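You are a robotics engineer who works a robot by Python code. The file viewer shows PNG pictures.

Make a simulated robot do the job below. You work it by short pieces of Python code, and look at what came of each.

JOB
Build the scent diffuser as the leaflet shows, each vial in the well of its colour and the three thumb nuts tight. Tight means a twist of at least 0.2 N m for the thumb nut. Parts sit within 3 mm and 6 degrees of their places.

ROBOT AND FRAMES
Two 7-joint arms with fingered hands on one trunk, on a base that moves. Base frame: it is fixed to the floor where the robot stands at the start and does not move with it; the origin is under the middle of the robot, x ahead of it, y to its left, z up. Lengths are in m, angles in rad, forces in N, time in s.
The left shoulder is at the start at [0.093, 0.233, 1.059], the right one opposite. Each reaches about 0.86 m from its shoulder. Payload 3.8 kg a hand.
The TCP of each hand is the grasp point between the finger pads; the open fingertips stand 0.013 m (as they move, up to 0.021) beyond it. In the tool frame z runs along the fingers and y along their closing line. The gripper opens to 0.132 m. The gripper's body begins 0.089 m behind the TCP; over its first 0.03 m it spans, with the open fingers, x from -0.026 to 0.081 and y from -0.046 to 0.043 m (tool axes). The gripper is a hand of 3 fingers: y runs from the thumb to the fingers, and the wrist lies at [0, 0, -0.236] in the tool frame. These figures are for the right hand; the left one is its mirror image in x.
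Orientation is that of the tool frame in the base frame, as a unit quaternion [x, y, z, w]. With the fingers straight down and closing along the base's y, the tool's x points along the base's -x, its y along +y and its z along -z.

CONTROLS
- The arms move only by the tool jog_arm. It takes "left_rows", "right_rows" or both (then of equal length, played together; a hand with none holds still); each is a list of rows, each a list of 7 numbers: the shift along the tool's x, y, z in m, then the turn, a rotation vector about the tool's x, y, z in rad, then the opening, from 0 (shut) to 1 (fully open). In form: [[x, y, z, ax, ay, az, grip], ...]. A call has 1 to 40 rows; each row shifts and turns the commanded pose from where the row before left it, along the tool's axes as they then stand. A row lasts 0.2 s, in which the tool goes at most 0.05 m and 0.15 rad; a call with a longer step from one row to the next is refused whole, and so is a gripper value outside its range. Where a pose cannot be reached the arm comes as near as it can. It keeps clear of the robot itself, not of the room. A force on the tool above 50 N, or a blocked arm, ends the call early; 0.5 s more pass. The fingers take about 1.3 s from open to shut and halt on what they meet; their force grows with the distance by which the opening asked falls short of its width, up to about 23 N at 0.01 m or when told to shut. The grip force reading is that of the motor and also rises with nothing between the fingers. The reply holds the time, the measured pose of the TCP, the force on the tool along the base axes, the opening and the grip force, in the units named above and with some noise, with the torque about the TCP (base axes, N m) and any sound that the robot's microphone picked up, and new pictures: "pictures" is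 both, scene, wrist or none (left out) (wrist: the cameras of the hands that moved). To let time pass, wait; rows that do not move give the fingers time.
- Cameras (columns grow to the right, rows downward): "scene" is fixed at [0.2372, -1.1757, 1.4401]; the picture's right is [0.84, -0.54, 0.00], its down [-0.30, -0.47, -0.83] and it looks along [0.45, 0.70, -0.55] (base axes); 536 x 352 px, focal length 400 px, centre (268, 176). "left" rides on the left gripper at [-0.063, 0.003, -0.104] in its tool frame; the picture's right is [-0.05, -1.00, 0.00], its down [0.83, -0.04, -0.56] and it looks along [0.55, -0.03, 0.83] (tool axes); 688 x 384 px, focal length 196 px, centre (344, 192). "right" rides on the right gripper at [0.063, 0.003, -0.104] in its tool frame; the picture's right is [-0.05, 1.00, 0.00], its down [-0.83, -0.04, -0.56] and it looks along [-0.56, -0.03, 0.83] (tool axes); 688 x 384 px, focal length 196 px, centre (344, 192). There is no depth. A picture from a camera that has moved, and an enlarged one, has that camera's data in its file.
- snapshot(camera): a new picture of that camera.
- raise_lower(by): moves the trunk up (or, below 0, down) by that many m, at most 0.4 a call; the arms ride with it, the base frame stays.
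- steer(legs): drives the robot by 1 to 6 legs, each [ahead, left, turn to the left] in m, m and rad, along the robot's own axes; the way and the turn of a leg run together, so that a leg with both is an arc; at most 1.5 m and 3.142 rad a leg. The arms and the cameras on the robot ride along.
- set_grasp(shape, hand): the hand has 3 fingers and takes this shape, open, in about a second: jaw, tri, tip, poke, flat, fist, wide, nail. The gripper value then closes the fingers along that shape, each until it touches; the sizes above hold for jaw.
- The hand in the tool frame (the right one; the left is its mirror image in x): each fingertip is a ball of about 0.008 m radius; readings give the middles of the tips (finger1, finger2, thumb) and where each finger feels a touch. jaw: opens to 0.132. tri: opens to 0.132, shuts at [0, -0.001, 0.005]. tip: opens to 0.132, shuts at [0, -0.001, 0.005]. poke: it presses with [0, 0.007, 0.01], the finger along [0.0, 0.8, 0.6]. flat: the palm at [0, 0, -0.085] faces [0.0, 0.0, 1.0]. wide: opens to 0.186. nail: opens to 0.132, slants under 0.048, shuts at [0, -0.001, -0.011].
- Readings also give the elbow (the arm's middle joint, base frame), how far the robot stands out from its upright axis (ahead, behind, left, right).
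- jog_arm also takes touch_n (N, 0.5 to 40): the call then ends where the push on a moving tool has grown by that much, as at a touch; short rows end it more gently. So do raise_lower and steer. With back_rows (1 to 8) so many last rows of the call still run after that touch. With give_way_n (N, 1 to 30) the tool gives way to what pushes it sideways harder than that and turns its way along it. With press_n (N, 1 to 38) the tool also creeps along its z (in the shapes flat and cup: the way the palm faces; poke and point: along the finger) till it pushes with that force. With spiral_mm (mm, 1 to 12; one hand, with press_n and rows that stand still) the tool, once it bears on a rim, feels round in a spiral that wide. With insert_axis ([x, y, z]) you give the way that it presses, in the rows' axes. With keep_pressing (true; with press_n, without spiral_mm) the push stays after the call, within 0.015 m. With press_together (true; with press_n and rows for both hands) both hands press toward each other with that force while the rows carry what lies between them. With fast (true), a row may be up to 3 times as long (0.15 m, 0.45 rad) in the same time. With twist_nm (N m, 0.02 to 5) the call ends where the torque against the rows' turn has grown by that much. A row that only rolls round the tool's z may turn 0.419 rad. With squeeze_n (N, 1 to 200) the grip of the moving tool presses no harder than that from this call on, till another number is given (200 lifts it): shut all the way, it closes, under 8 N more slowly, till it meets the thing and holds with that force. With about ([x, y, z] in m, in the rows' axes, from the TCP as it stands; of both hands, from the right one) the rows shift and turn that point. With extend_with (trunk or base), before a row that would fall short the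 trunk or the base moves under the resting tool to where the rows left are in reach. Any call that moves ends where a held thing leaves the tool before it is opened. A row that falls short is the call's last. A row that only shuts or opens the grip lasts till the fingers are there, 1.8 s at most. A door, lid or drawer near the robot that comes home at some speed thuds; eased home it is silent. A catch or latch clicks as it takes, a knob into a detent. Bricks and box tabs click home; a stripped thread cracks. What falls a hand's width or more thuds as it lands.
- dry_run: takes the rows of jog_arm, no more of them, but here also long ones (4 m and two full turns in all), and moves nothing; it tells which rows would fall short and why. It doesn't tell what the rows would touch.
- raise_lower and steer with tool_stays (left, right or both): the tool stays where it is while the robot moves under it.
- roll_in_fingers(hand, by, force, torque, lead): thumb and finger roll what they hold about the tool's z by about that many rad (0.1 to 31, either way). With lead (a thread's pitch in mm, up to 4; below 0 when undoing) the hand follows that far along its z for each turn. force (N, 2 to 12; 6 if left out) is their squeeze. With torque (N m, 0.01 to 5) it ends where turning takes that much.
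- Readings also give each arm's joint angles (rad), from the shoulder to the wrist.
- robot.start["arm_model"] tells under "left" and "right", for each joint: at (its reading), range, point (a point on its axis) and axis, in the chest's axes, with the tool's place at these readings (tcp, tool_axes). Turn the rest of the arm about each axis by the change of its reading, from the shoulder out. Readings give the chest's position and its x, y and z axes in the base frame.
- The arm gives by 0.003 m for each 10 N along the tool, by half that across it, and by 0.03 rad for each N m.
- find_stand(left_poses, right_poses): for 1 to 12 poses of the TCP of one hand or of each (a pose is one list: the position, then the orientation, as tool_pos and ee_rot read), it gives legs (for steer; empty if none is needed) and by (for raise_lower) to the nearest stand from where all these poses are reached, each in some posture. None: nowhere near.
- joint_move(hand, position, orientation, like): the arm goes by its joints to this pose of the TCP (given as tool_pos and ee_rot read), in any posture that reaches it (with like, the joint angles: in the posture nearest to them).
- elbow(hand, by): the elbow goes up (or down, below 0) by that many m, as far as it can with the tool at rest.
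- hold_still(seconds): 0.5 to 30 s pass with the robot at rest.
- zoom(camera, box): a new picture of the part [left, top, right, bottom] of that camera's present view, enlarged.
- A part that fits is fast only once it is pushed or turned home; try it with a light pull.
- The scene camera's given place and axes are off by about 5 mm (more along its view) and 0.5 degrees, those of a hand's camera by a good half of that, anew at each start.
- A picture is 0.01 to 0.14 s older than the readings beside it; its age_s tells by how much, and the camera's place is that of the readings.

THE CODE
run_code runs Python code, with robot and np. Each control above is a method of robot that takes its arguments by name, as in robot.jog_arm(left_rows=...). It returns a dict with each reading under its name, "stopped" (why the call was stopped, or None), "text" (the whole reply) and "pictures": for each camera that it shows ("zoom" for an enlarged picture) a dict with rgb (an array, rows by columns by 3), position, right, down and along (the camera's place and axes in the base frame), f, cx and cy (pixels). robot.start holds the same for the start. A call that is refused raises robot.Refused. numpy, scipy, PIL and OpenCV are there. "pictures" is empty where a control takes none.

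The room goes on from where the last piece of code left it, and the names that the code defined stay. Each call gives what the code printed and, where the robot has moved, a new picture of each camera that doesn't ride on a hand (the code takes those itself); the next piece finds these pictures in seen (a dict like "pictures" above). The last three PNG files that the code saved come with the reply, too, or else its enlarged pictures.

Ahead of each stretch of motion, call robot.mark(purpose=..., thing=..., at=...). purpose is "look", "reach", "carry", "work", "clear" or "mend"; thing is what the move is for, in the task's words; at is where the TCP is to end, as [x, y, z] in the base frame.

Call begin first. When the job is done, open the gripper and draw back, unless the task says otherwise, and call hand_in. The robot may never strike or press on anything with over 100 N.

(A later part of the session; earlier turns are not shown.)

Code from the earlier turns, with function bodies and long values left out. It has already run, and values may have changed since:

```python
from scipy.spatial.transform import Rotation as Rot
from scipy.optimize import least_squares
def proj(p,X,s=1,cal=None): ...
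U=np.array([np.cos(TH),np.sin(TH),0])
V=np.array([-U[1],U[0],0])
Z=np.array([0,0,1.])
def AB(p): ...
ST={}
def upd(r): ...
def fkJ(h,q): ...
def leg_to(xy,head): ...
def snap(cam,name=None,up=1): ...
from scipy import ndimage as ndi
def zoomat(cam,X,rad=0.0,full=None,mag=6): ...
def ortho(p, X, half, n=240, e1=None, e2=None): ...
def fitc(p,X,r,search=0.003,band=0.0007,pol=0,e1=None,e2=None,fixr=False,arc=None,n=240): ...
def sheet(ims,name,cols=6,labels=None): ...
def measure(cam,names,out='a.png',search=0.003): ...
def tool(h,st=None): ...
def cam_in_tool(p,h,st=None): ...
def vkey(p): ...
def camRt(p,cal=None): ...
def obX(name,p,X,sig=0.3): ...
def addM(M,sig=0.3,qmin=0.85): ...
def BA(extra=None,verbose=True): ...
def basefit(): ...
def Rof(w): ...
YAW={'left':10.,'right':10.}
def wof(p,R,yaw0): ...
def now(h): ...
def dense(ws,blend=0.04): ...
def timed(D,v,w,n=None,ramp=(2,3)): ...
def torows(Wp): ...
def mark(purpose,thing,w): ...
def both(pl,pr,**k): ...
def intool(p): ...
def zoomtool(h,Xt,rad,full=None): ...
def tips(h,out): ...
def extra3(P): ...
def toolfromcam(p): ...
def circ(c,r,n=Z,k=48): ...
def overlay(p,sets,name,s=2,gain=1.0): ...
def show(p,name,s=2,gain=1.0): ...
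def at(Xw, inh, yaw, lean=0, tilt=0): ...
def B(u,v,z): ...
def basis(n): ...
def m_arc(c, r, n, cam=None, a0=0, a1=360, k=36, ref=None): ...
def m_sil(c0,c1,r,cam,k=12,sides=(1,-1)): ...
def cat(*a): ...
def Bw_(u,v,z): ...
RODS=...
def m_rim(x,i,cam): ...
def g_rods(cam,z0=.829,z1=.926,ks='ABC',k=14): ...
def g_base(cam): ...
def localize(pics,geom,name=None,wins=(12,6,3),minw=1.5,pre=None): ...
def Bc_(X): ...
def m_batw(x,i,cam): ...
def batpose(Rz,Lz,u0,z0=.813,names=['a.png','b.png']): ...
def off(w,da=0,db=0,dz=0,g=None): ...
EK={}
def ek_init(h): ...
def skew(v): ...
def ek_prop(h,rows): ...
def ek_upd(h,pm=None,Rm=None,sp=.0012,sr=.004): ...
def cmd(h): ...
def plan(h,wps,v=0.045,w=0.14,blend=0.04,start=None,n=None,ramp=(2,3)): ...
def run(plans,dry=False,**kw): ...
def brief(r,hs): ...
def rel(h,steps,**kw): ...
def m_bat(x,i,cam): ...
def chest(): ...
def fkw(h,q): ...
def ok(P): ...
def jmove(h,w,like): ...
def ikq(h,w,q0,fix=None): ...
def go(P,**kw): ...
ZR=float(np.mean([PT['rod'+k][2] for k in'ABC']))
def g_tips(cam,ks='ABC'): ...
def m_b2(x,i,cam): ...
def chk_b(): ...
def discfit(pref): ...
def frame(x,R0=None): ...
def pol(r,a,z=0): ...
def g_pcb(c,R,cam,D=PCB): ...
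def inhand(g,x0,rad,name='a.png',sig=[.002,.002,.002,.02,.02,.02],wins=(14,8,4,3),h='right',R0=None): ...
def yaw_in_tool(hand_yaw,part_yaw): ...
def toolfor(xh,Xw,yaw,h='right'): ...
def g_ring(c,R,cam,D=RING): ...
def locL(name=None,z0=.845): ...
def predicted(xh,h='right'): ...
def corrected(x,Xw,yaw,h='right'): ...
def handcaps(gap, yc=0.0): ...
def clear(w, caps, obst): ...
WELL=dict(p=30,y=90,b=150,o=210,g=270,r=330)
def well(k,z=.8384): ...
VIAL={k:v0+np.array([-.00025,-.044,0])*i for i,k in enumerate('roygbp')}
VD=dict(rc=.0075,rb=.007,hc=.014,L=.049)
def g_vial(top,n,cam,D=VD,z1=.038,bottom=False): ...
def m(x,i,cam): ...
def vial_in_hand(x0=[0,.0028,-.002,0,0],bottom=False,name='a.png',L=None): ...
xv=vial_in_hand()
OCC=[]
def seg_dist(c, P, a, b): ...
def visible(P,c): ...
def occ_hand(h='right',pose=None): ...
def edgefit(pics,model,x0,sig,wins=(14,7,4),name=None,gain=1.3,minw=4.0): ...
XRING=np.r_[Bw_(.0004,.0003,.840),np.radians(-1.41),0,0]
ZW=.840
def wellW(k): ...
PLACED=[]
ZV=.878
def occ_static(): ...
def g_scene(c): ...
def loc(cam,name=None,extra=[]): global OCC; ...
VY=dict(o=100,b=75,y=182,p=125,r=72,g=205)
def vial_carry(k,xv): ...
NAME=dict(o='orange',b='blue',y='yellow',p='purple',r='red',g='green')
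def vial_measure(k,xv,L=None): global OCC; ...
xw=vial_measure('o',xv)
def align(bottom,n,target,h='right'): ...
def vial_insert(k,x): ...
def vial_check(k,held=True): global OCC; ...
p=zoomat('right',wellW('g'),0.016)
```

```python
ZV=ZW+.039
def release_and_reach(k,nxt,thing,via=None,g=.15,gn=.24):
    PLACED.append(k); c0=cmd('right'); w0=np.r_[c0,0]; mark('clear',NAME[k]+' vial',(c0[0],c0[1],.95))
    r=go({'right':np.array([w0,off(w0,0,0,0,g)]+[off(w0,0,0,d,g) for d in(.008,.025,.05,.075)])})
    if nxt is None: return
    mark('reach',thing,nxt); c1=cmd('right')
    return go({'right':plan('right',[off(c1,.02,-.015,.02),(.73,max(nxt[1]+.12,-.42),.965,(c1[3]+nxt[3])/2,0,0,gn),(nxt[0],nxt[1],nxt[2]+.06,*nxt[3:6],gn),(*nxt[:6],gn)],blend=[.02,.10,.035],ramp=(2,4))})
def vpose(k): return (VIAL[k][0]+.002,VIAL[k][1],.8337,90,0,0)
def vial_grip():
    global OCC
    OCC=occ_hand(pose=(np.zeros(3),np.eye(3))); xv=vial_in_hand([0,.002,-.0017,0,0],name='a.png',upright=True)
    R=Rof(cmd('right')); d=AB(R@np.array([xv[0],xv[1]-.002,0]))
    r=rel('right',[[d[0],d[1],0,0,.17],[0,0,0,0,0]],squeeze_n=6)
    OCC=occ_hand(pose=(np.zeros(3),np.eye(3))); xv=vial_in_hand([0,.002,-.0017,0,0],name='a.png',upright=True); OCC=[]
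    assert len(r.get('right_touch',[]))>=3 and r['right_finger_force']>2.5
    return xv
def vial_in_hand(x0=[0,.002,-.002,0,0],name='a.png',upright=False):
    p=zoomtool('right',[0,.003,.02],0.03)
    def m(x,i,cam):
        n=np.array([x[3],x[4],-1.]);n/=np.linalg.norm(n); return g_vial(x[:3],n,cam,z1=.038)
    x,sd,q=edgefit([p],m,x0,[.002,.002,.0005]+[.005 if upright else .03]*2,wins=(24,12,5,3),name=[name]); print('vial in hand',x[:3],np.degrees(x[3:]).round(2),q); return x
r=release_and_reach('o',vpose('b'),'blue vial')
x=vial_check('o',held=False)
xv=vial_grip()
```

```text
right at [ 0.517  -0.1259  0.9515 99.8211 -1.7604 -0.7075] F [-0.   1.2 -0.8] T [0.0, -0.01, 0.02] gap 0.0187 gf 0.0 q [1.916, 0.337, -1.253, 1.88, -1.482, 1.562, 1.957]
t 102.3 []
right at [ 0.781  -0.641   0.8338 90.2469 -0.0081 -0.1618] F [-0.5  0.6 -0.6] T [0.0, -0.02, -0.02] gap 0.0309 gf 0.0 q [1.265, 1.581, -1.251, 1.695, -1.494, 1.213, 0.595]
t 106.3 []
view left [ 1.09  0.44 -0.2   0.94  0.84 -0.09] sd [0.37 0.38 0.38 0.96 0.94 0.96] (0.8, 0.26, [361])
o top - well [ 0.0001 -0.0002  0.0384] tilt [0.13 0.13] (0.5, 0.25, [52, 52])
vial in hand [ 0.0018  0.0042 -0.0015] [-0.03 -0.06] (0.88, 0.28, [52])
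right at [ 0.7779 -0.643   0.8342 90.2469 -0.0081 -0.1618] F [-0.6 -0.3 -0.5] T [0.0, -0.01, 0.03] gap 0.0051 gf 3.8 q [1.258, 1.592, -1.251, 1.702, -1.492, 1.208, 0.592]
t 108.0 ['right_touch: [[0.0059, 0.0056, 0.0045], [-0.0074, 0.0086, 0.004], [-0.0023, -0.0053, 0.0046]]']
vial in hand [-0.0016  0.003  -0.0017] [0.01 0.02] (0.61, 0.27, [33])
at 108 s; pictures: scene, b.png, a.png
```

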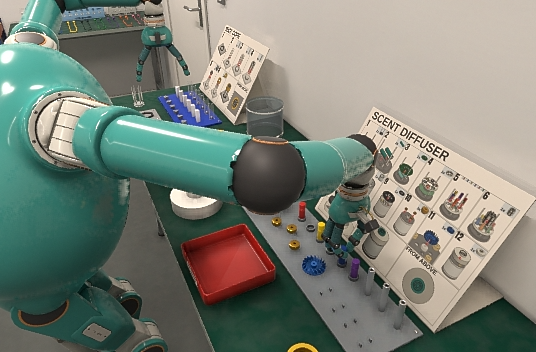

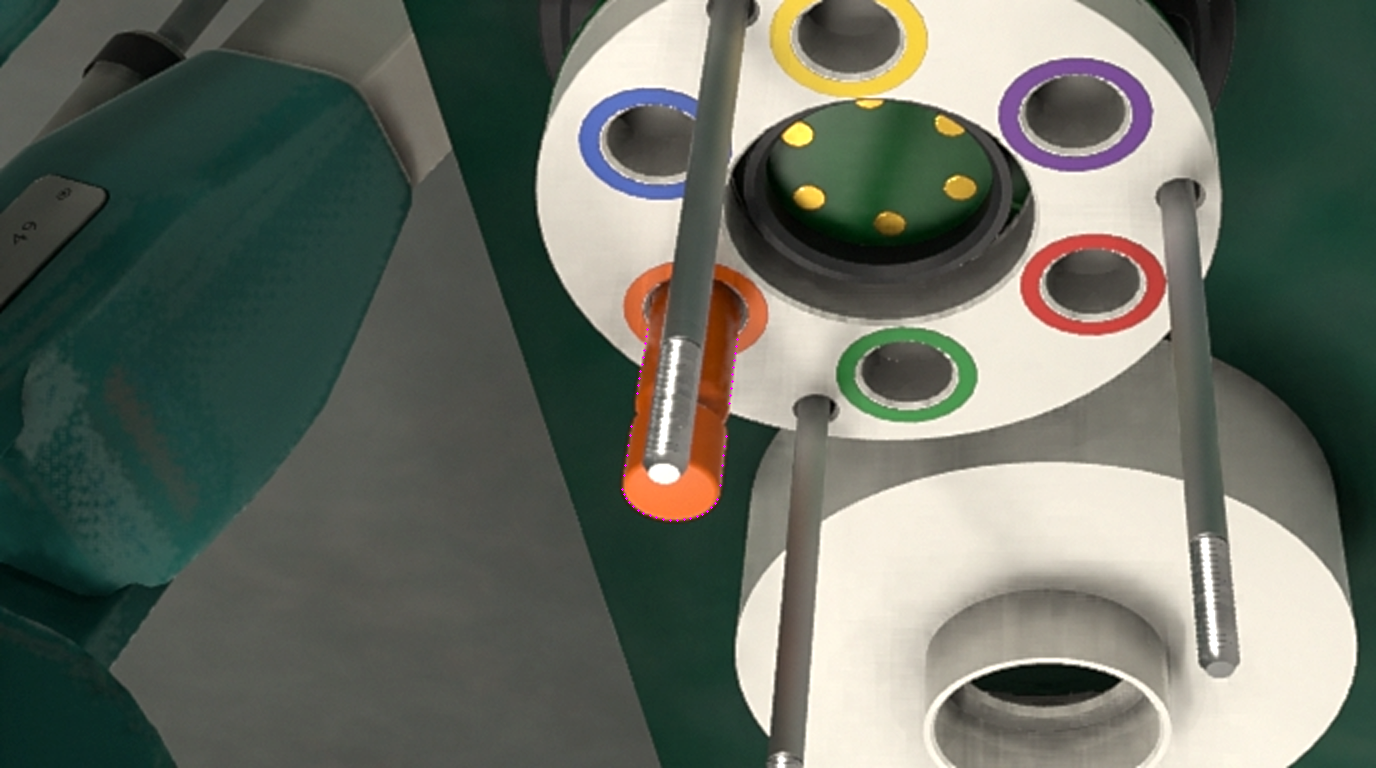

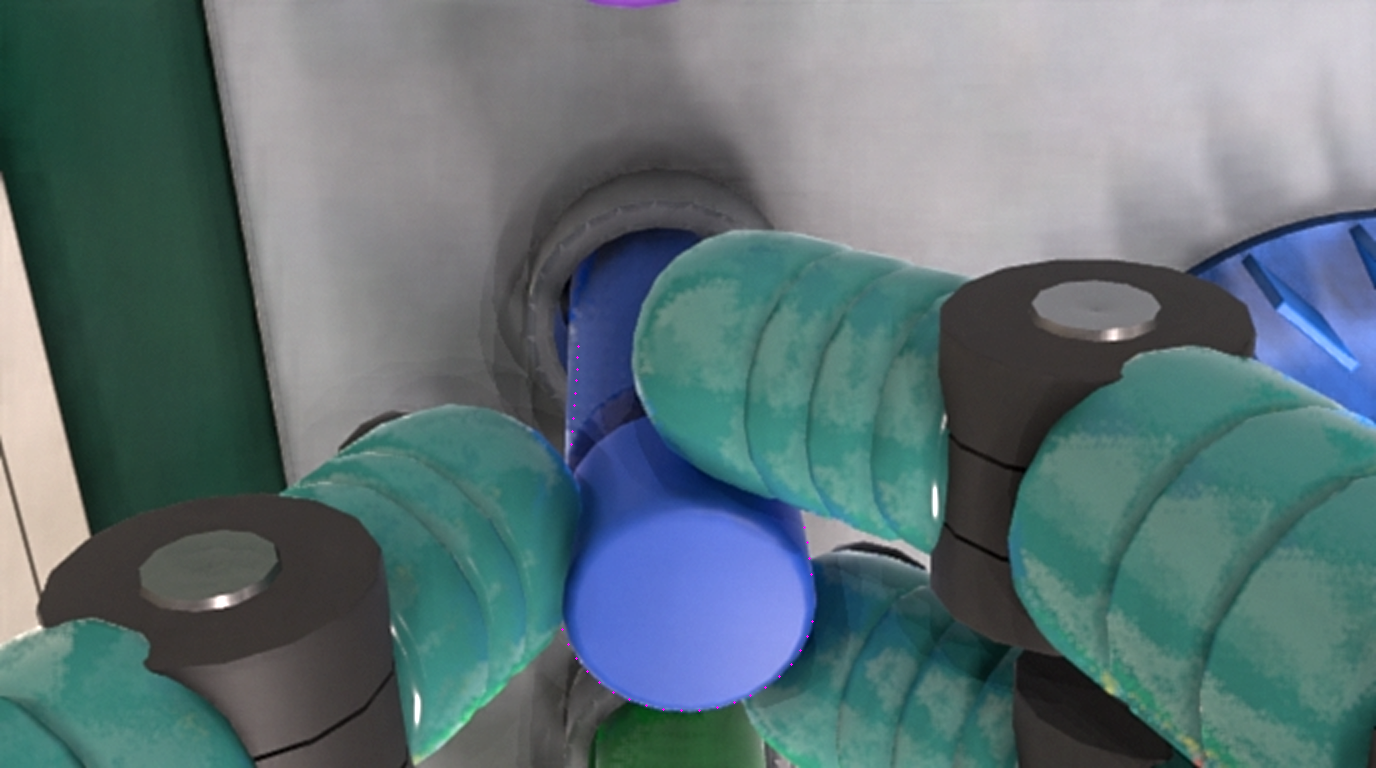

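```python
xv[3:]=[-.02,.02]
r=vial_carry('b',np.r_[0,.0015,xv[2:]]); xw=vial_measure('b',xv,L=True)
```

```text
right at [ 0.5164 -0.0851  0.8987 75.3174  0.3838 -0.1524] F [ 0.  -0.1  0.3] T [0.01, 0.0, 0.0] gap 0.006 gf 6.7 q [1.888, 0.187, -1.389, 1.709, -1.583, 1.463, 2.349]
t 112.6 ['right_touch: [[0.0052, 0.0058, 0.0058], [-0.0081, 0.0095, 0.0045], [-0.0019, -0.0039, 0.0048]]']
view left [ 1.18  0.44 -0.22  0.82  0.5  -0.23] sd [0.4  0.41 0.41 1.03 1.02 1.08] (0.75, 0.27, [319])
view right [-0.45  0.53  0.12 -0.02 -0.62 -0.11] sd [0.17 0.2  0.16 1.01 0.93 1.1 ] (0.83, 0.27, [271])
bottom - well [0.0008 0.0032 0.0094] tilt [-2.59  0.21] L 0.0497 sd [0.13 0.09 0.11 3.35 3.04 0.01] (0.75, 0.36, [42, 37]) in hand [-0.0022  0.0017  0.0488]
at 113 s; pictures: scene, a.png, b.png, c.png
```

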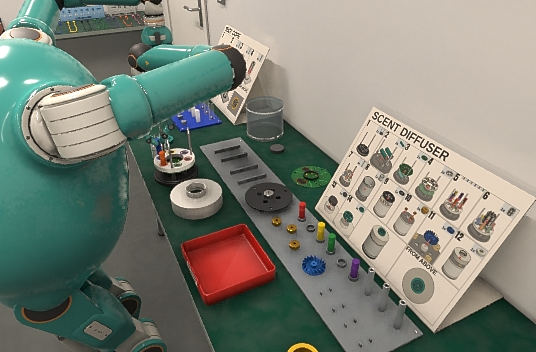

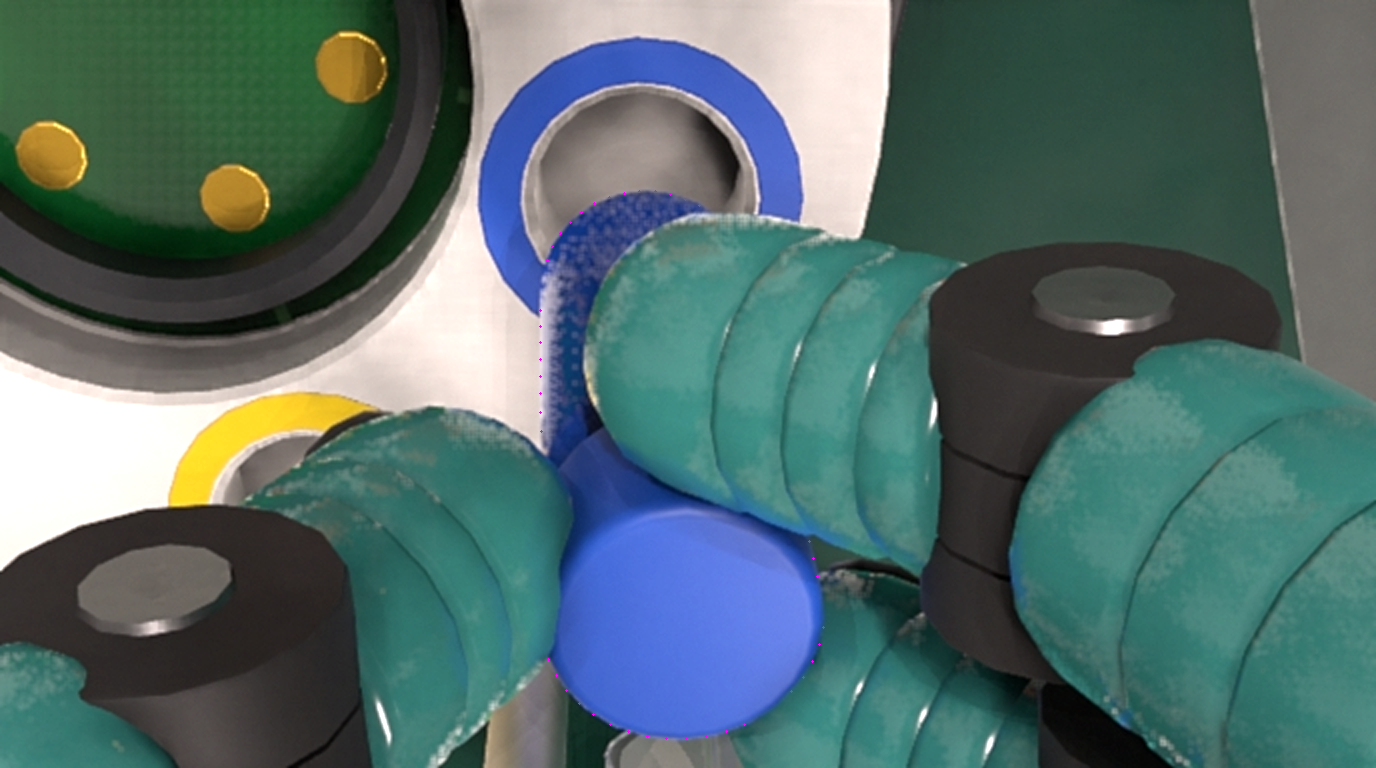

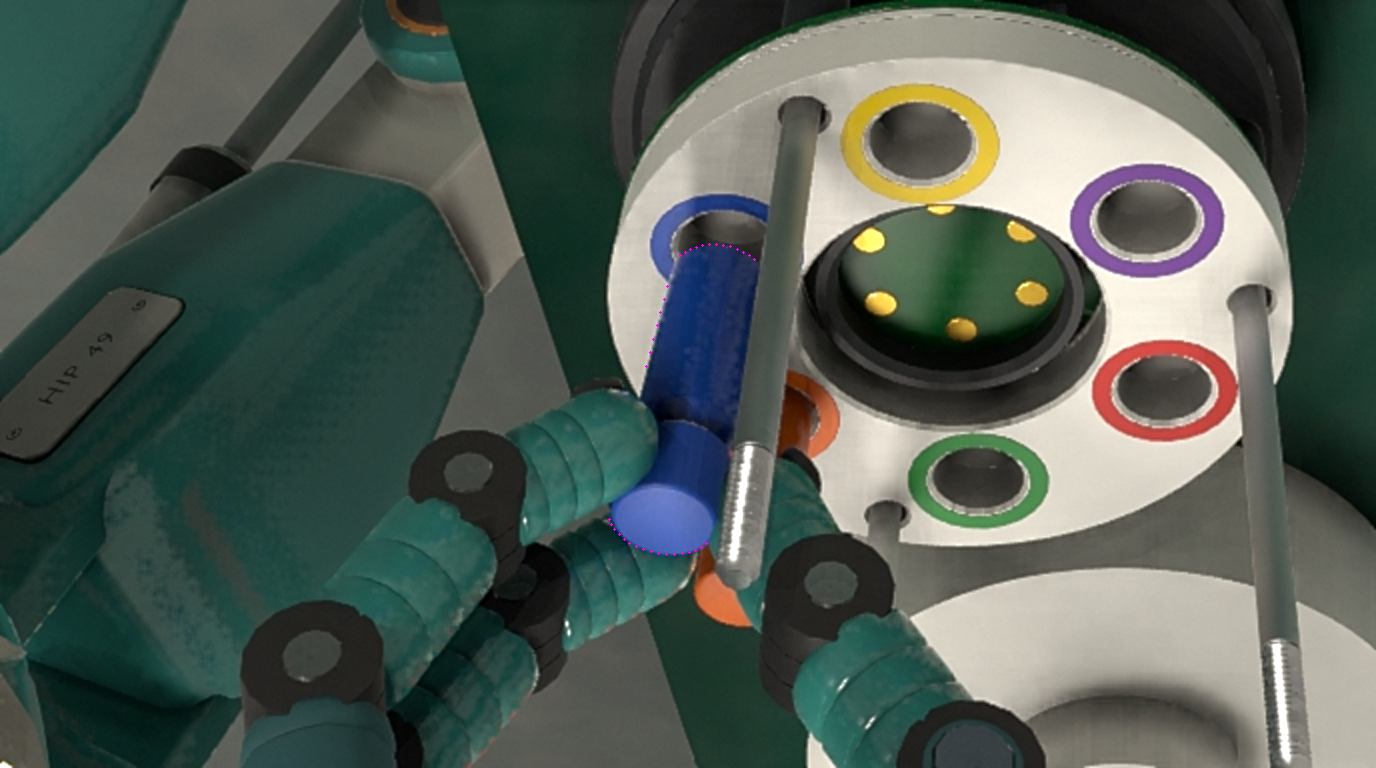

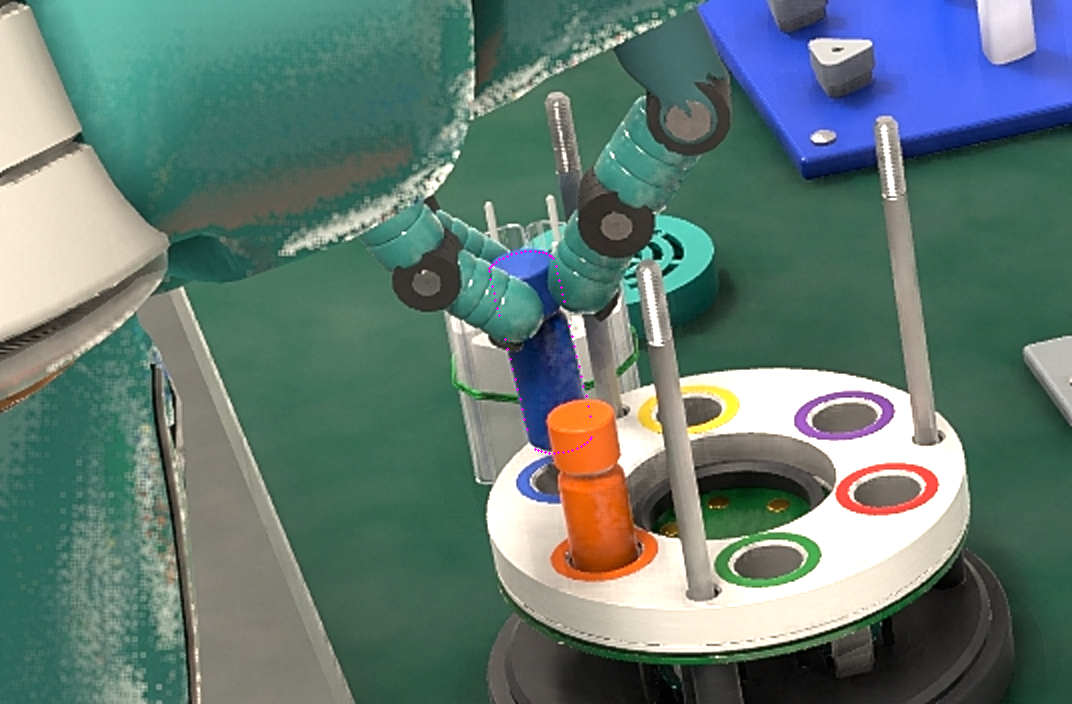

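```python
r=vial_insert('b',xw); x=vial_check('b')
```

```text
right at [ 0.5154 -0.089   0.878  74.9596 -2.296   0.5089] F [0.1 0.1 1. ] T [0.01, 0.01, -0.01] gap 0.0066 gf 6.5 q [1.834, 0.197, -1.41, 1.7, -1.593, 1.428, 2.323]
t 115.1 ['right_touch: [[0.0054, 0.0053, 0.005], [-0.0077, 0.0091, 0.0053], [-0.0006, -0.004, 0.0039]]', "stopped in row 10 (right hand): the force on the tool changed by as much as was asked; the commanded pose now lies on the row's line, as far along as the tool got"]
sank to -0.0108
view left [ 0.81  0.35 -0.29  0.77  2.47  0.93] sd [0.44 0.42 0.43 1.07 1.12 1.18] (0.67, 0.51, [294])
view right [-0.25  0.34 -0.09 -1.1  -0.76  0.26] sd [0.17 0.17 0.15 1.   0.97 1.14] (0.74, 0.29, [252])
b top - well [-0.0009 -0.0003  0.0387] tilt [-0.71  0.3 ] (0.7, 0.52, [19, 25])
at 115 s; pictures: scene, b.png, a.png
```

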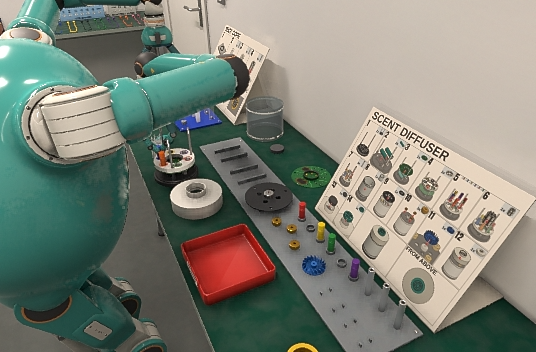

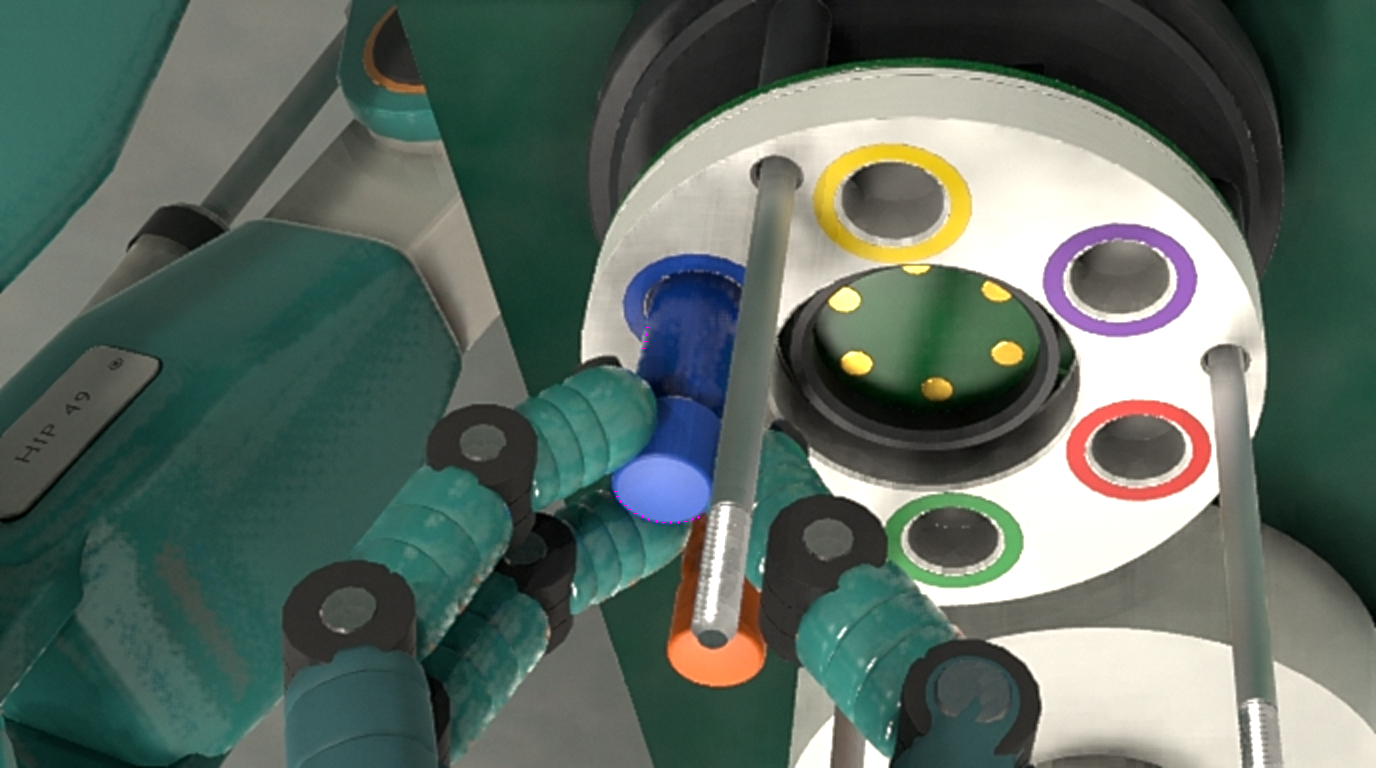

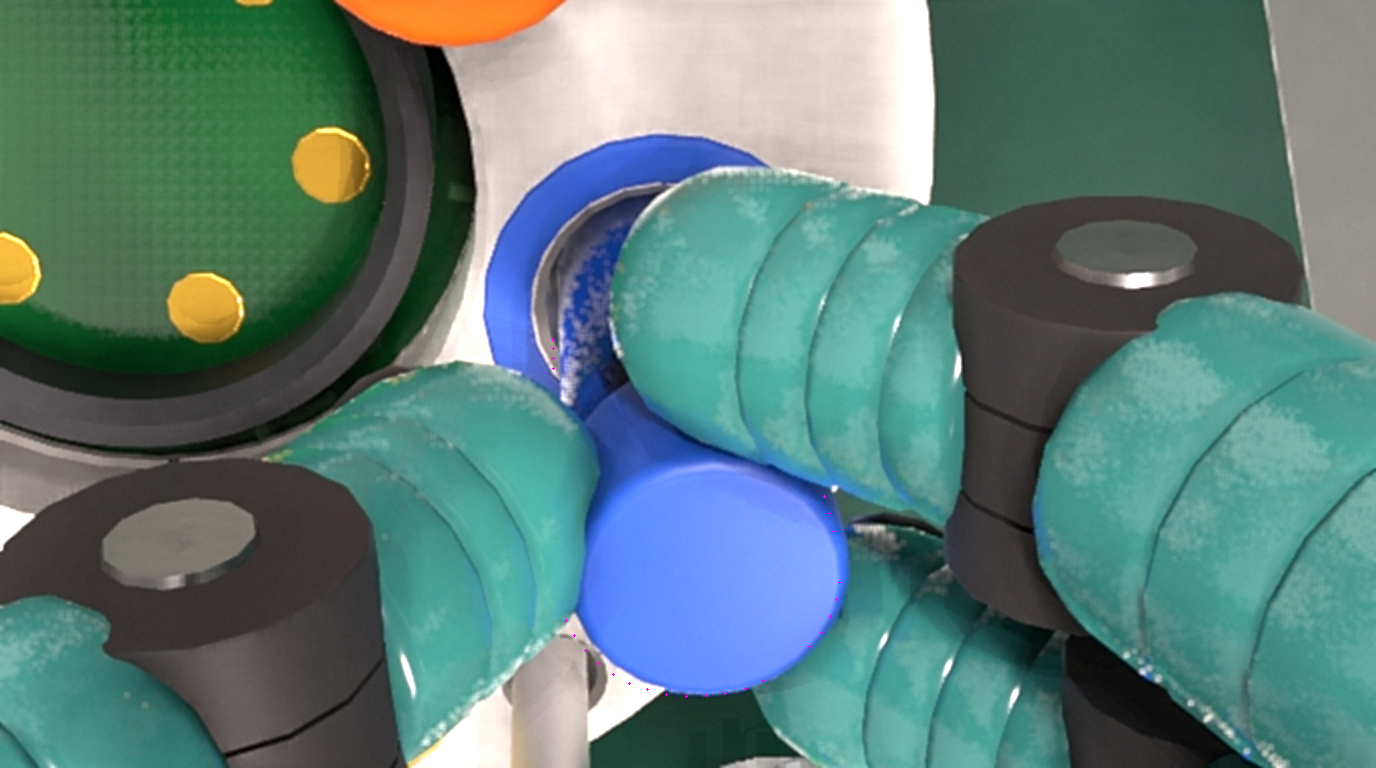

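```python
def refit_ring():
    global OCC,XRING
    OCC=occ_static(); p=zoomat('left',Bw_(0,0,.86),0.095)
    localize([p],lambda c,i:cat(g_rods(c,.845,.912,k=22),g_tips(c),m_arc(Bw_(0,0,.7936),.0659,Z,c,-100,100,40)))
    OCC+=[(Bw_(*RODS[j],.84),Bw_(*RODS[j],ZR),.0035) for j in'ABC']
    x,sd,q=edgefit([p],lambda x,i,c:g_ring(*frame(x),c),XRING,[.0005,.0005,.0001,.005,.0005,.0005],wins=(6,3)); OCC=[]
    d=x-XRING; print('ring',Bc_(x[:3]),np.degrees(x[3]).round(2),q); XRING=np.r_[x[:2],ZW,x[3],0,0]
def vial_grip():
    global OCC
    OCC=occ_hand(pose=(np.zeros(3),np.eye(3))); xv=vial_in_hand([0,.0027,-.0017,0,0],name='a.png',upright=True)
    R=Rof(cmd('right')); d=AB(R@np.array([xv[0]-.0002,xv[1]-.0027,0]))
    r=rel('right',[[d[0],d[1],0,0,.17],[0,0,0,0,0]],squeeze_n=5)
    OCC=occ_hand(pose=(np.zeros(3),np.eye(3))); xv=vial_in_hand([0,.0027,-.0017,0,0],name='a.png',upright=True); OCC=[]
    assert len(r.get('right_touch',[]))>=3 and r['right_finger_force']>2.5
    return xv
r=release_and_reach('b',vpose('y'),'yellow vial')
refit_ring(); x=vial_check('b',held=False)
xv=vial_grip()
```

```text
right at [ 0.516  -0.0896  0.9529 74.9596 -2.296   0.5089] F [ 0.8 -0.6  0.4] T [0.0, 0.01, 0.0] gap 0.0211 gf 0.1 q [1.943, 0.241, -1.288, 1.716, -1.464, 1.525, 2.325]
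t 117.4 []
right at [ 0.7797 -0.5545  0.834  90.0005 -0.2555 -0.2301] F [-0.   0.3  0.7] T [0.0, 0.03, 0.0] gap 0.0317 gf 0.1 q [1.295, 1.396, -1.253, 1.737, -1.592, 1.274, 0.829]
t 121.2 []
view left [ 1.18  0.08 -0.35 -0.08  0.43 -0.04] sd [0.41 0.5  0.49 1.42 1.07 1.24] (0.79, 0.39, [154])
ring [-0.0001  0.0002  0.84  ] -1.18 (0.91, 0.24, [184])
view left [ 1.09  0.49 -0.2   0.72  0.73  0.27] sd [0.38 0.38 0.38 0.97 0.97 0.97] (0.78, 0.25, [343])
b top - well [-0.0005 -0.0003  0.0386] tilt [-0.03  0.13] (0.39, 0.09, [32, 42])
vial in hand [-0.0011  0.0027 -0.0017] [-0.04  0.12] (0.85, 0.34, [52])
right at [ 0.7784 -0.5524  0.8335 89.8386 -0.2558 -0.2297] F [-0.2 -0.7  0.7] T [-0.01, -0.02, 0.02] gap 0.0079 gf 5.1 q [1.295, 1.393, -1.253, 1.742, -1.593, 1.276, 0.836]
t 123.1 ['right_touch: [[0.0068, 0.0078, 0.005], [-0.0061, 0.0065, 0.0049], [0.0009, -0.0054, 0.0038]]']
vial in hand [ 0.0012  0.0028 -0.0017] [-0.01  0.07] (0.7, 0.23, [33])
at 123 s; pictures: scene, b.png, a.png
```

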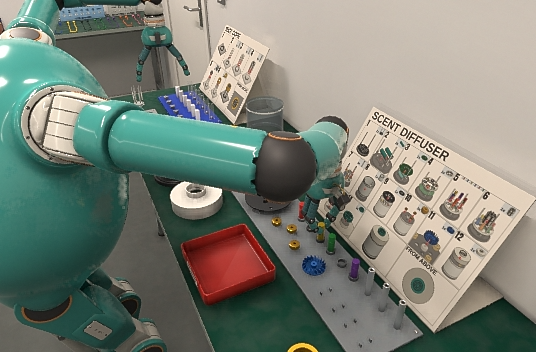

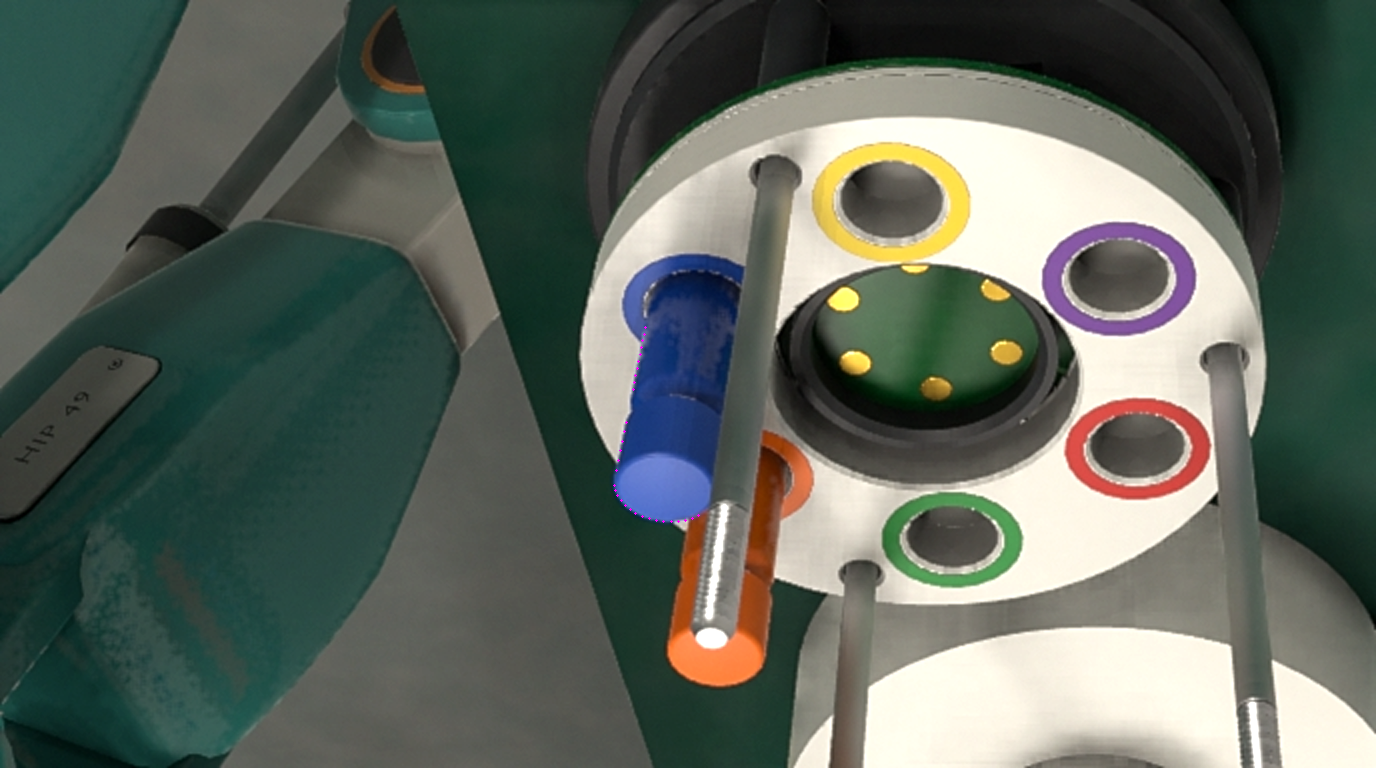

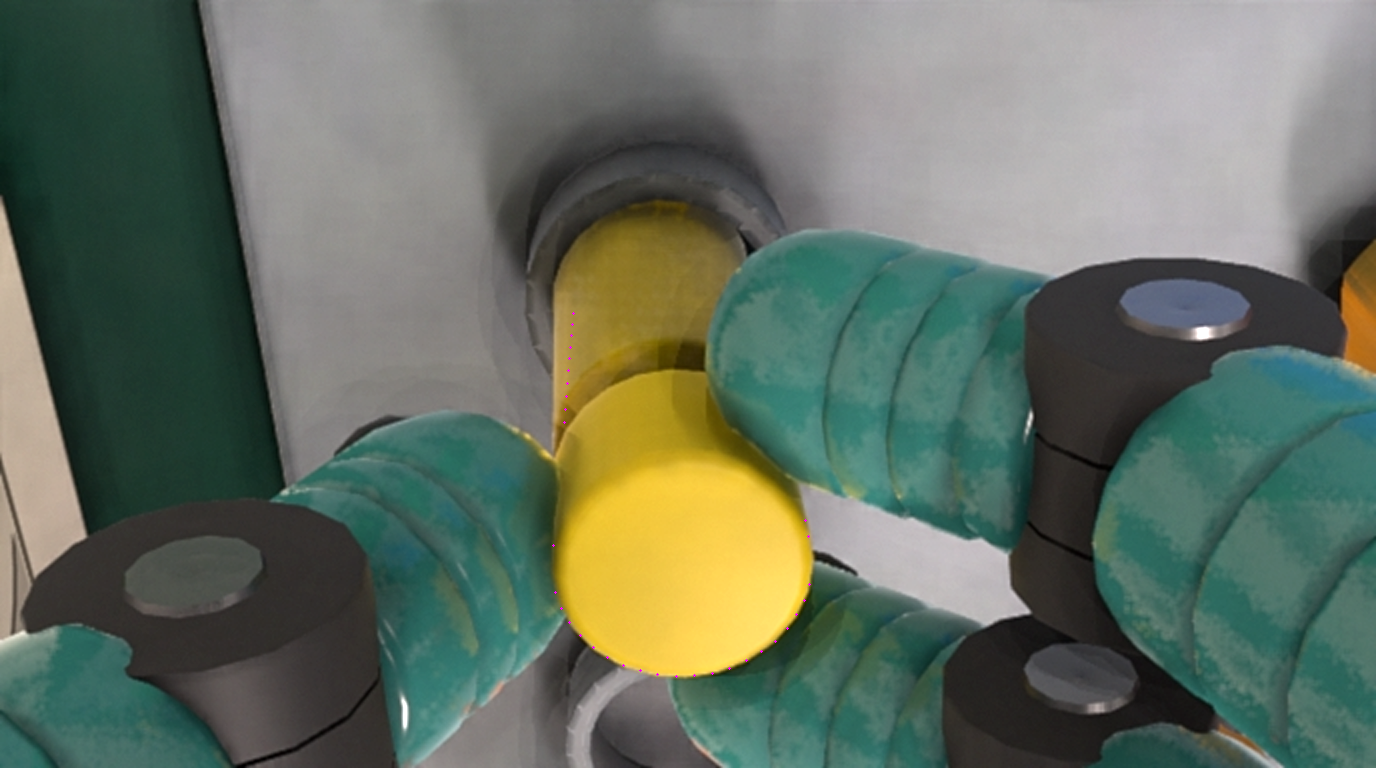

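```python
xv[3:]=[0,.02]
r=vial_carry('y',np.r_[.001,.002,xv[2:]]); xw=vial_measure('y',xv,L=True)
```

```text
right at [  0.5491  -0.0629   0.898  181.9869   0.2291  -0.008 ] F [-1.1 -0.3  0.4] T [0.02, 0.05, -0.02] gap 0.0069 gf 5.3 q [1.864, 0.154, -1.354, 1.548, -1.599, 1.496, 0.353]
t 127.8 ['right_touch: [[0.0074, 0.0076, 0.005], [-0.0063, 0.0054, 0.0049], [0.0005, -0.0058, 0.0037]]']
view left [ 1.11  0.46 -0.08  0.41  0.77 -0.18] sd [0.47 0.48 0.45 1.23 1.18 1.17] (0.76, 0.26, [230])
view right [ 0.26 -1.2  -0.02 -0.99  0.17  0.92] sd [0.2  0.2  0.2  1.06 1.12 1.28] (0.72, 0.24, [213])
bottom - well [-0.0002  0.0013  0.0102] tilt [ 0.28 -1.06] L 0.0497 sd [0.1  0.11 0.13 2.94 2.95 0.01] (0.9, 0.38, [48, 48]) in hand [0.0017 0.0015 0.0472]
at 128 s; pictures: scene, a.png, b.png, c.png
```

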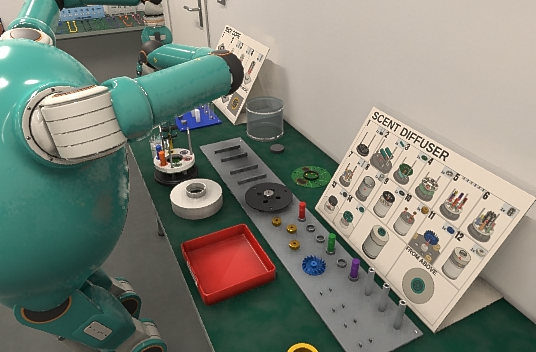

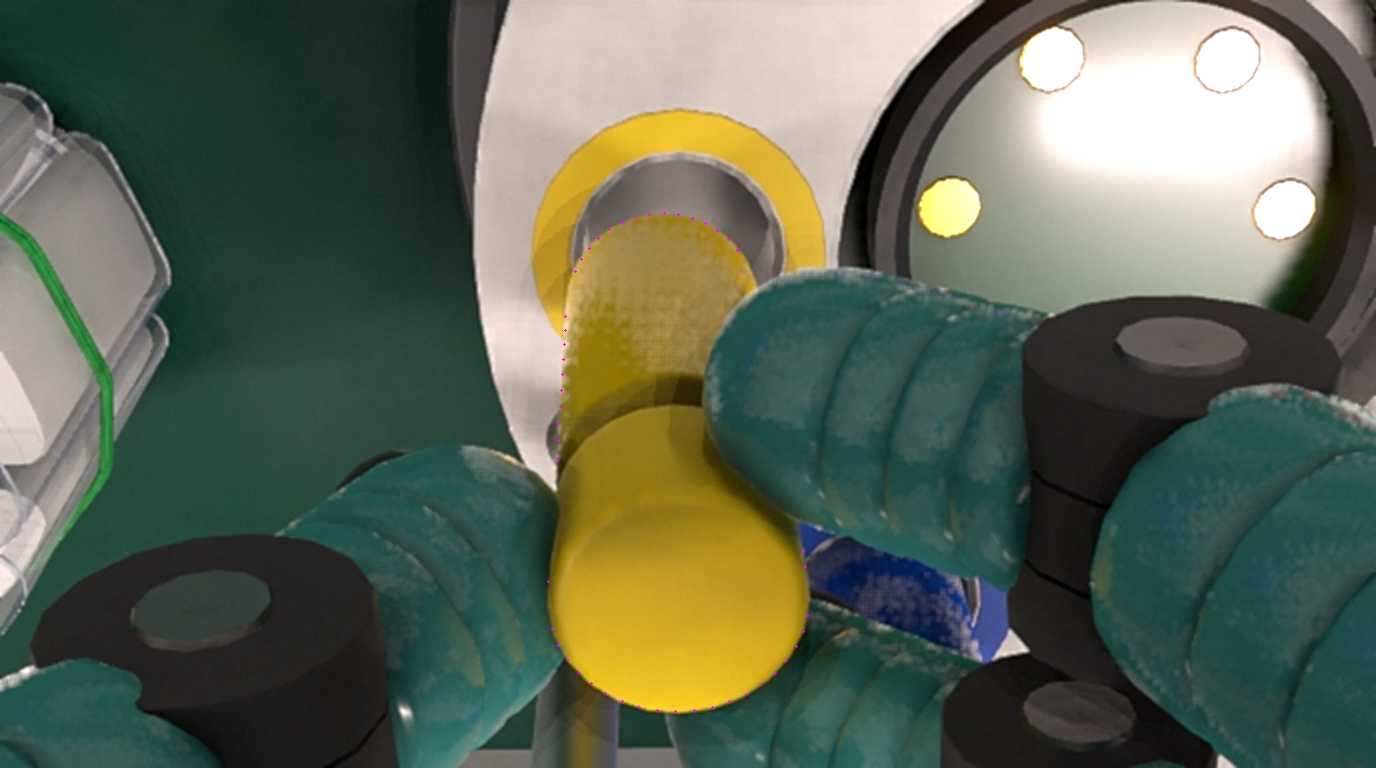

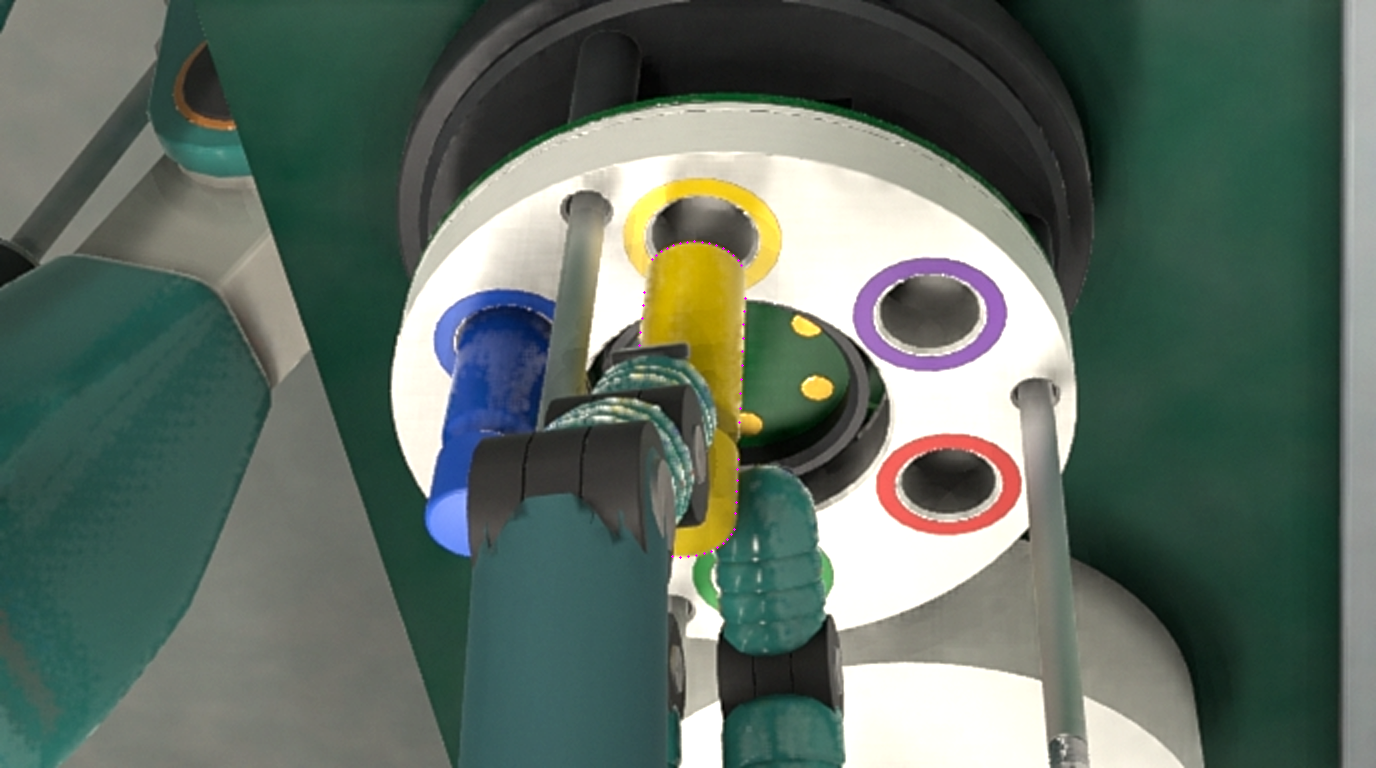

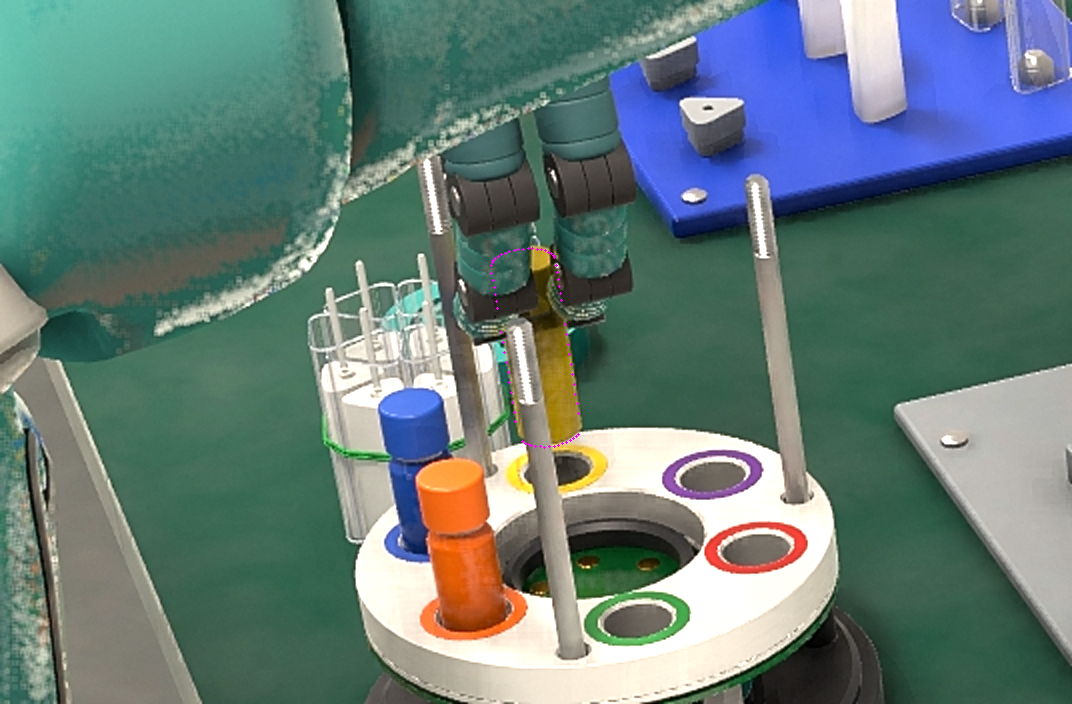

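```python
def finish(k,xw,nk):
    r=vial_insert(k,xw); x=vial_check(k); d=AB(x[:3]-wellW(k))
    assert r['stopped'] and d[2]<.0405 and np.hypot(*d[:2])<.003,'not home'
    if nk is None: return
    release_and_reach(k,vpose(nk),NAME[nk]+' vial'); refit_ring(); vial_check(k,held=False); return vial_grip()
xv=finish('y',xw,'p')
```

```text
right at [  0.5496  -0.0643   0.8763 181.8694  -0.904    0.3767] F [-0.4  0.3  0.9] T [-0.01, 0.0, -0.02] gap 0.0073 gf 4.7 q [1.84, 0.133, -1.393, 1.525, -1.623, 1.48, 0.347]
t 130.3 ['right_touch: [[0.0068, 0.008, 0.0048], [-0.0056, 0.0071, 0.005], [0.0014, -0.0055, 0.0038]]', "stopped in row 10 (right hand): the force on the tool changed by as much as was asked; the commanded pose now lies on the row's line, as far along as the tool got"]
sank to -0.0118
view left [ 0.47  0.33 -0.69  1.51  1.92 -0.65] sd [0.51 0.49 0.53 1.26 1.24 1.24] (0.68, 0.46, [202])
view right [-0.04 -0.46 -0.15 -1.17 -0.48 -1.57] sd [0.19 0.15 0.15 1.03 1.16 1.33] (0.69, 0.35, [204])
y top - well [ 0.0003 -0.0009  0.0387] tilt [ 0.04 -0.69] (0.93, 0.25, [26, 32])
right at [  0.5514  -0.0649   0.951  181.8694  -0.904    0.3767] F [0.5 0.2 0.2] T [-0.02, -0.02, -0.04] gap 0.0196 gf 0.1 q [1.95, 0.176, -1.281, 1.538, -1.511, 1.581, 0.344]
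t 132.7 []
right at [ 0.7783 -0.6859  0.8349 89.8372 -0.3063  0.3411] F [-0.3 -0.2  0.7] T [-0.01, 0.0, -0.01] gap 0.0303 gf 0.1 q [1.253, 1.613, -1.325, 1.607, -1.442, 1.171, 0.466]
t 136.9 []
view left [ 1.11  0.09 -0.4  -0.19  0.7   0.17] sd [0.41 0.5  0.49 1.42 1.07 1.23] (0.79, 0.34, [154])
ring [ 0.     -0.0003  0.84  ] -1.41 (0.94, 0.19, [174])
view left [ 1.04  0.45 -0.25  0.54  0.87  0.26] sd [0.38 0.38 0.38 0.96 0.96 0.97] (0.78, 0.25, [332])
y top - well [ 0.0003 -0.0001  0.0391] tilt [-0.39  0.2 ] (0.55, 0.25, [52, 26])
vial in hand [ 0.0008  0.0011 -0.0012] [0.04 0.11] (0.67, 0.42, [52])
right at [ 0.78   -0.6853  0.8354 89.8372 -0.3063  0.3411] F [-0.8 -0.2  0. ] T [-0.01, -0.02, 0.01] gap 0.0073 gf 3.6 q [1.253, 1.607, -1.323, 1.6, -1.442, 1.173, 0.463]
t 138.8 ['right_touch: [[0.0062, 0.0095, 0.0048], [-0.0062, 0.0074, 0.0048], [-0.0003, -0.004, 0.0045]]']
vial in hand [ 0.0012  0.0036 -0.0016] [0.   0.03] (0.62, 0.31, [34])
at 139 s; pictures: scene, b.png, a.png
```

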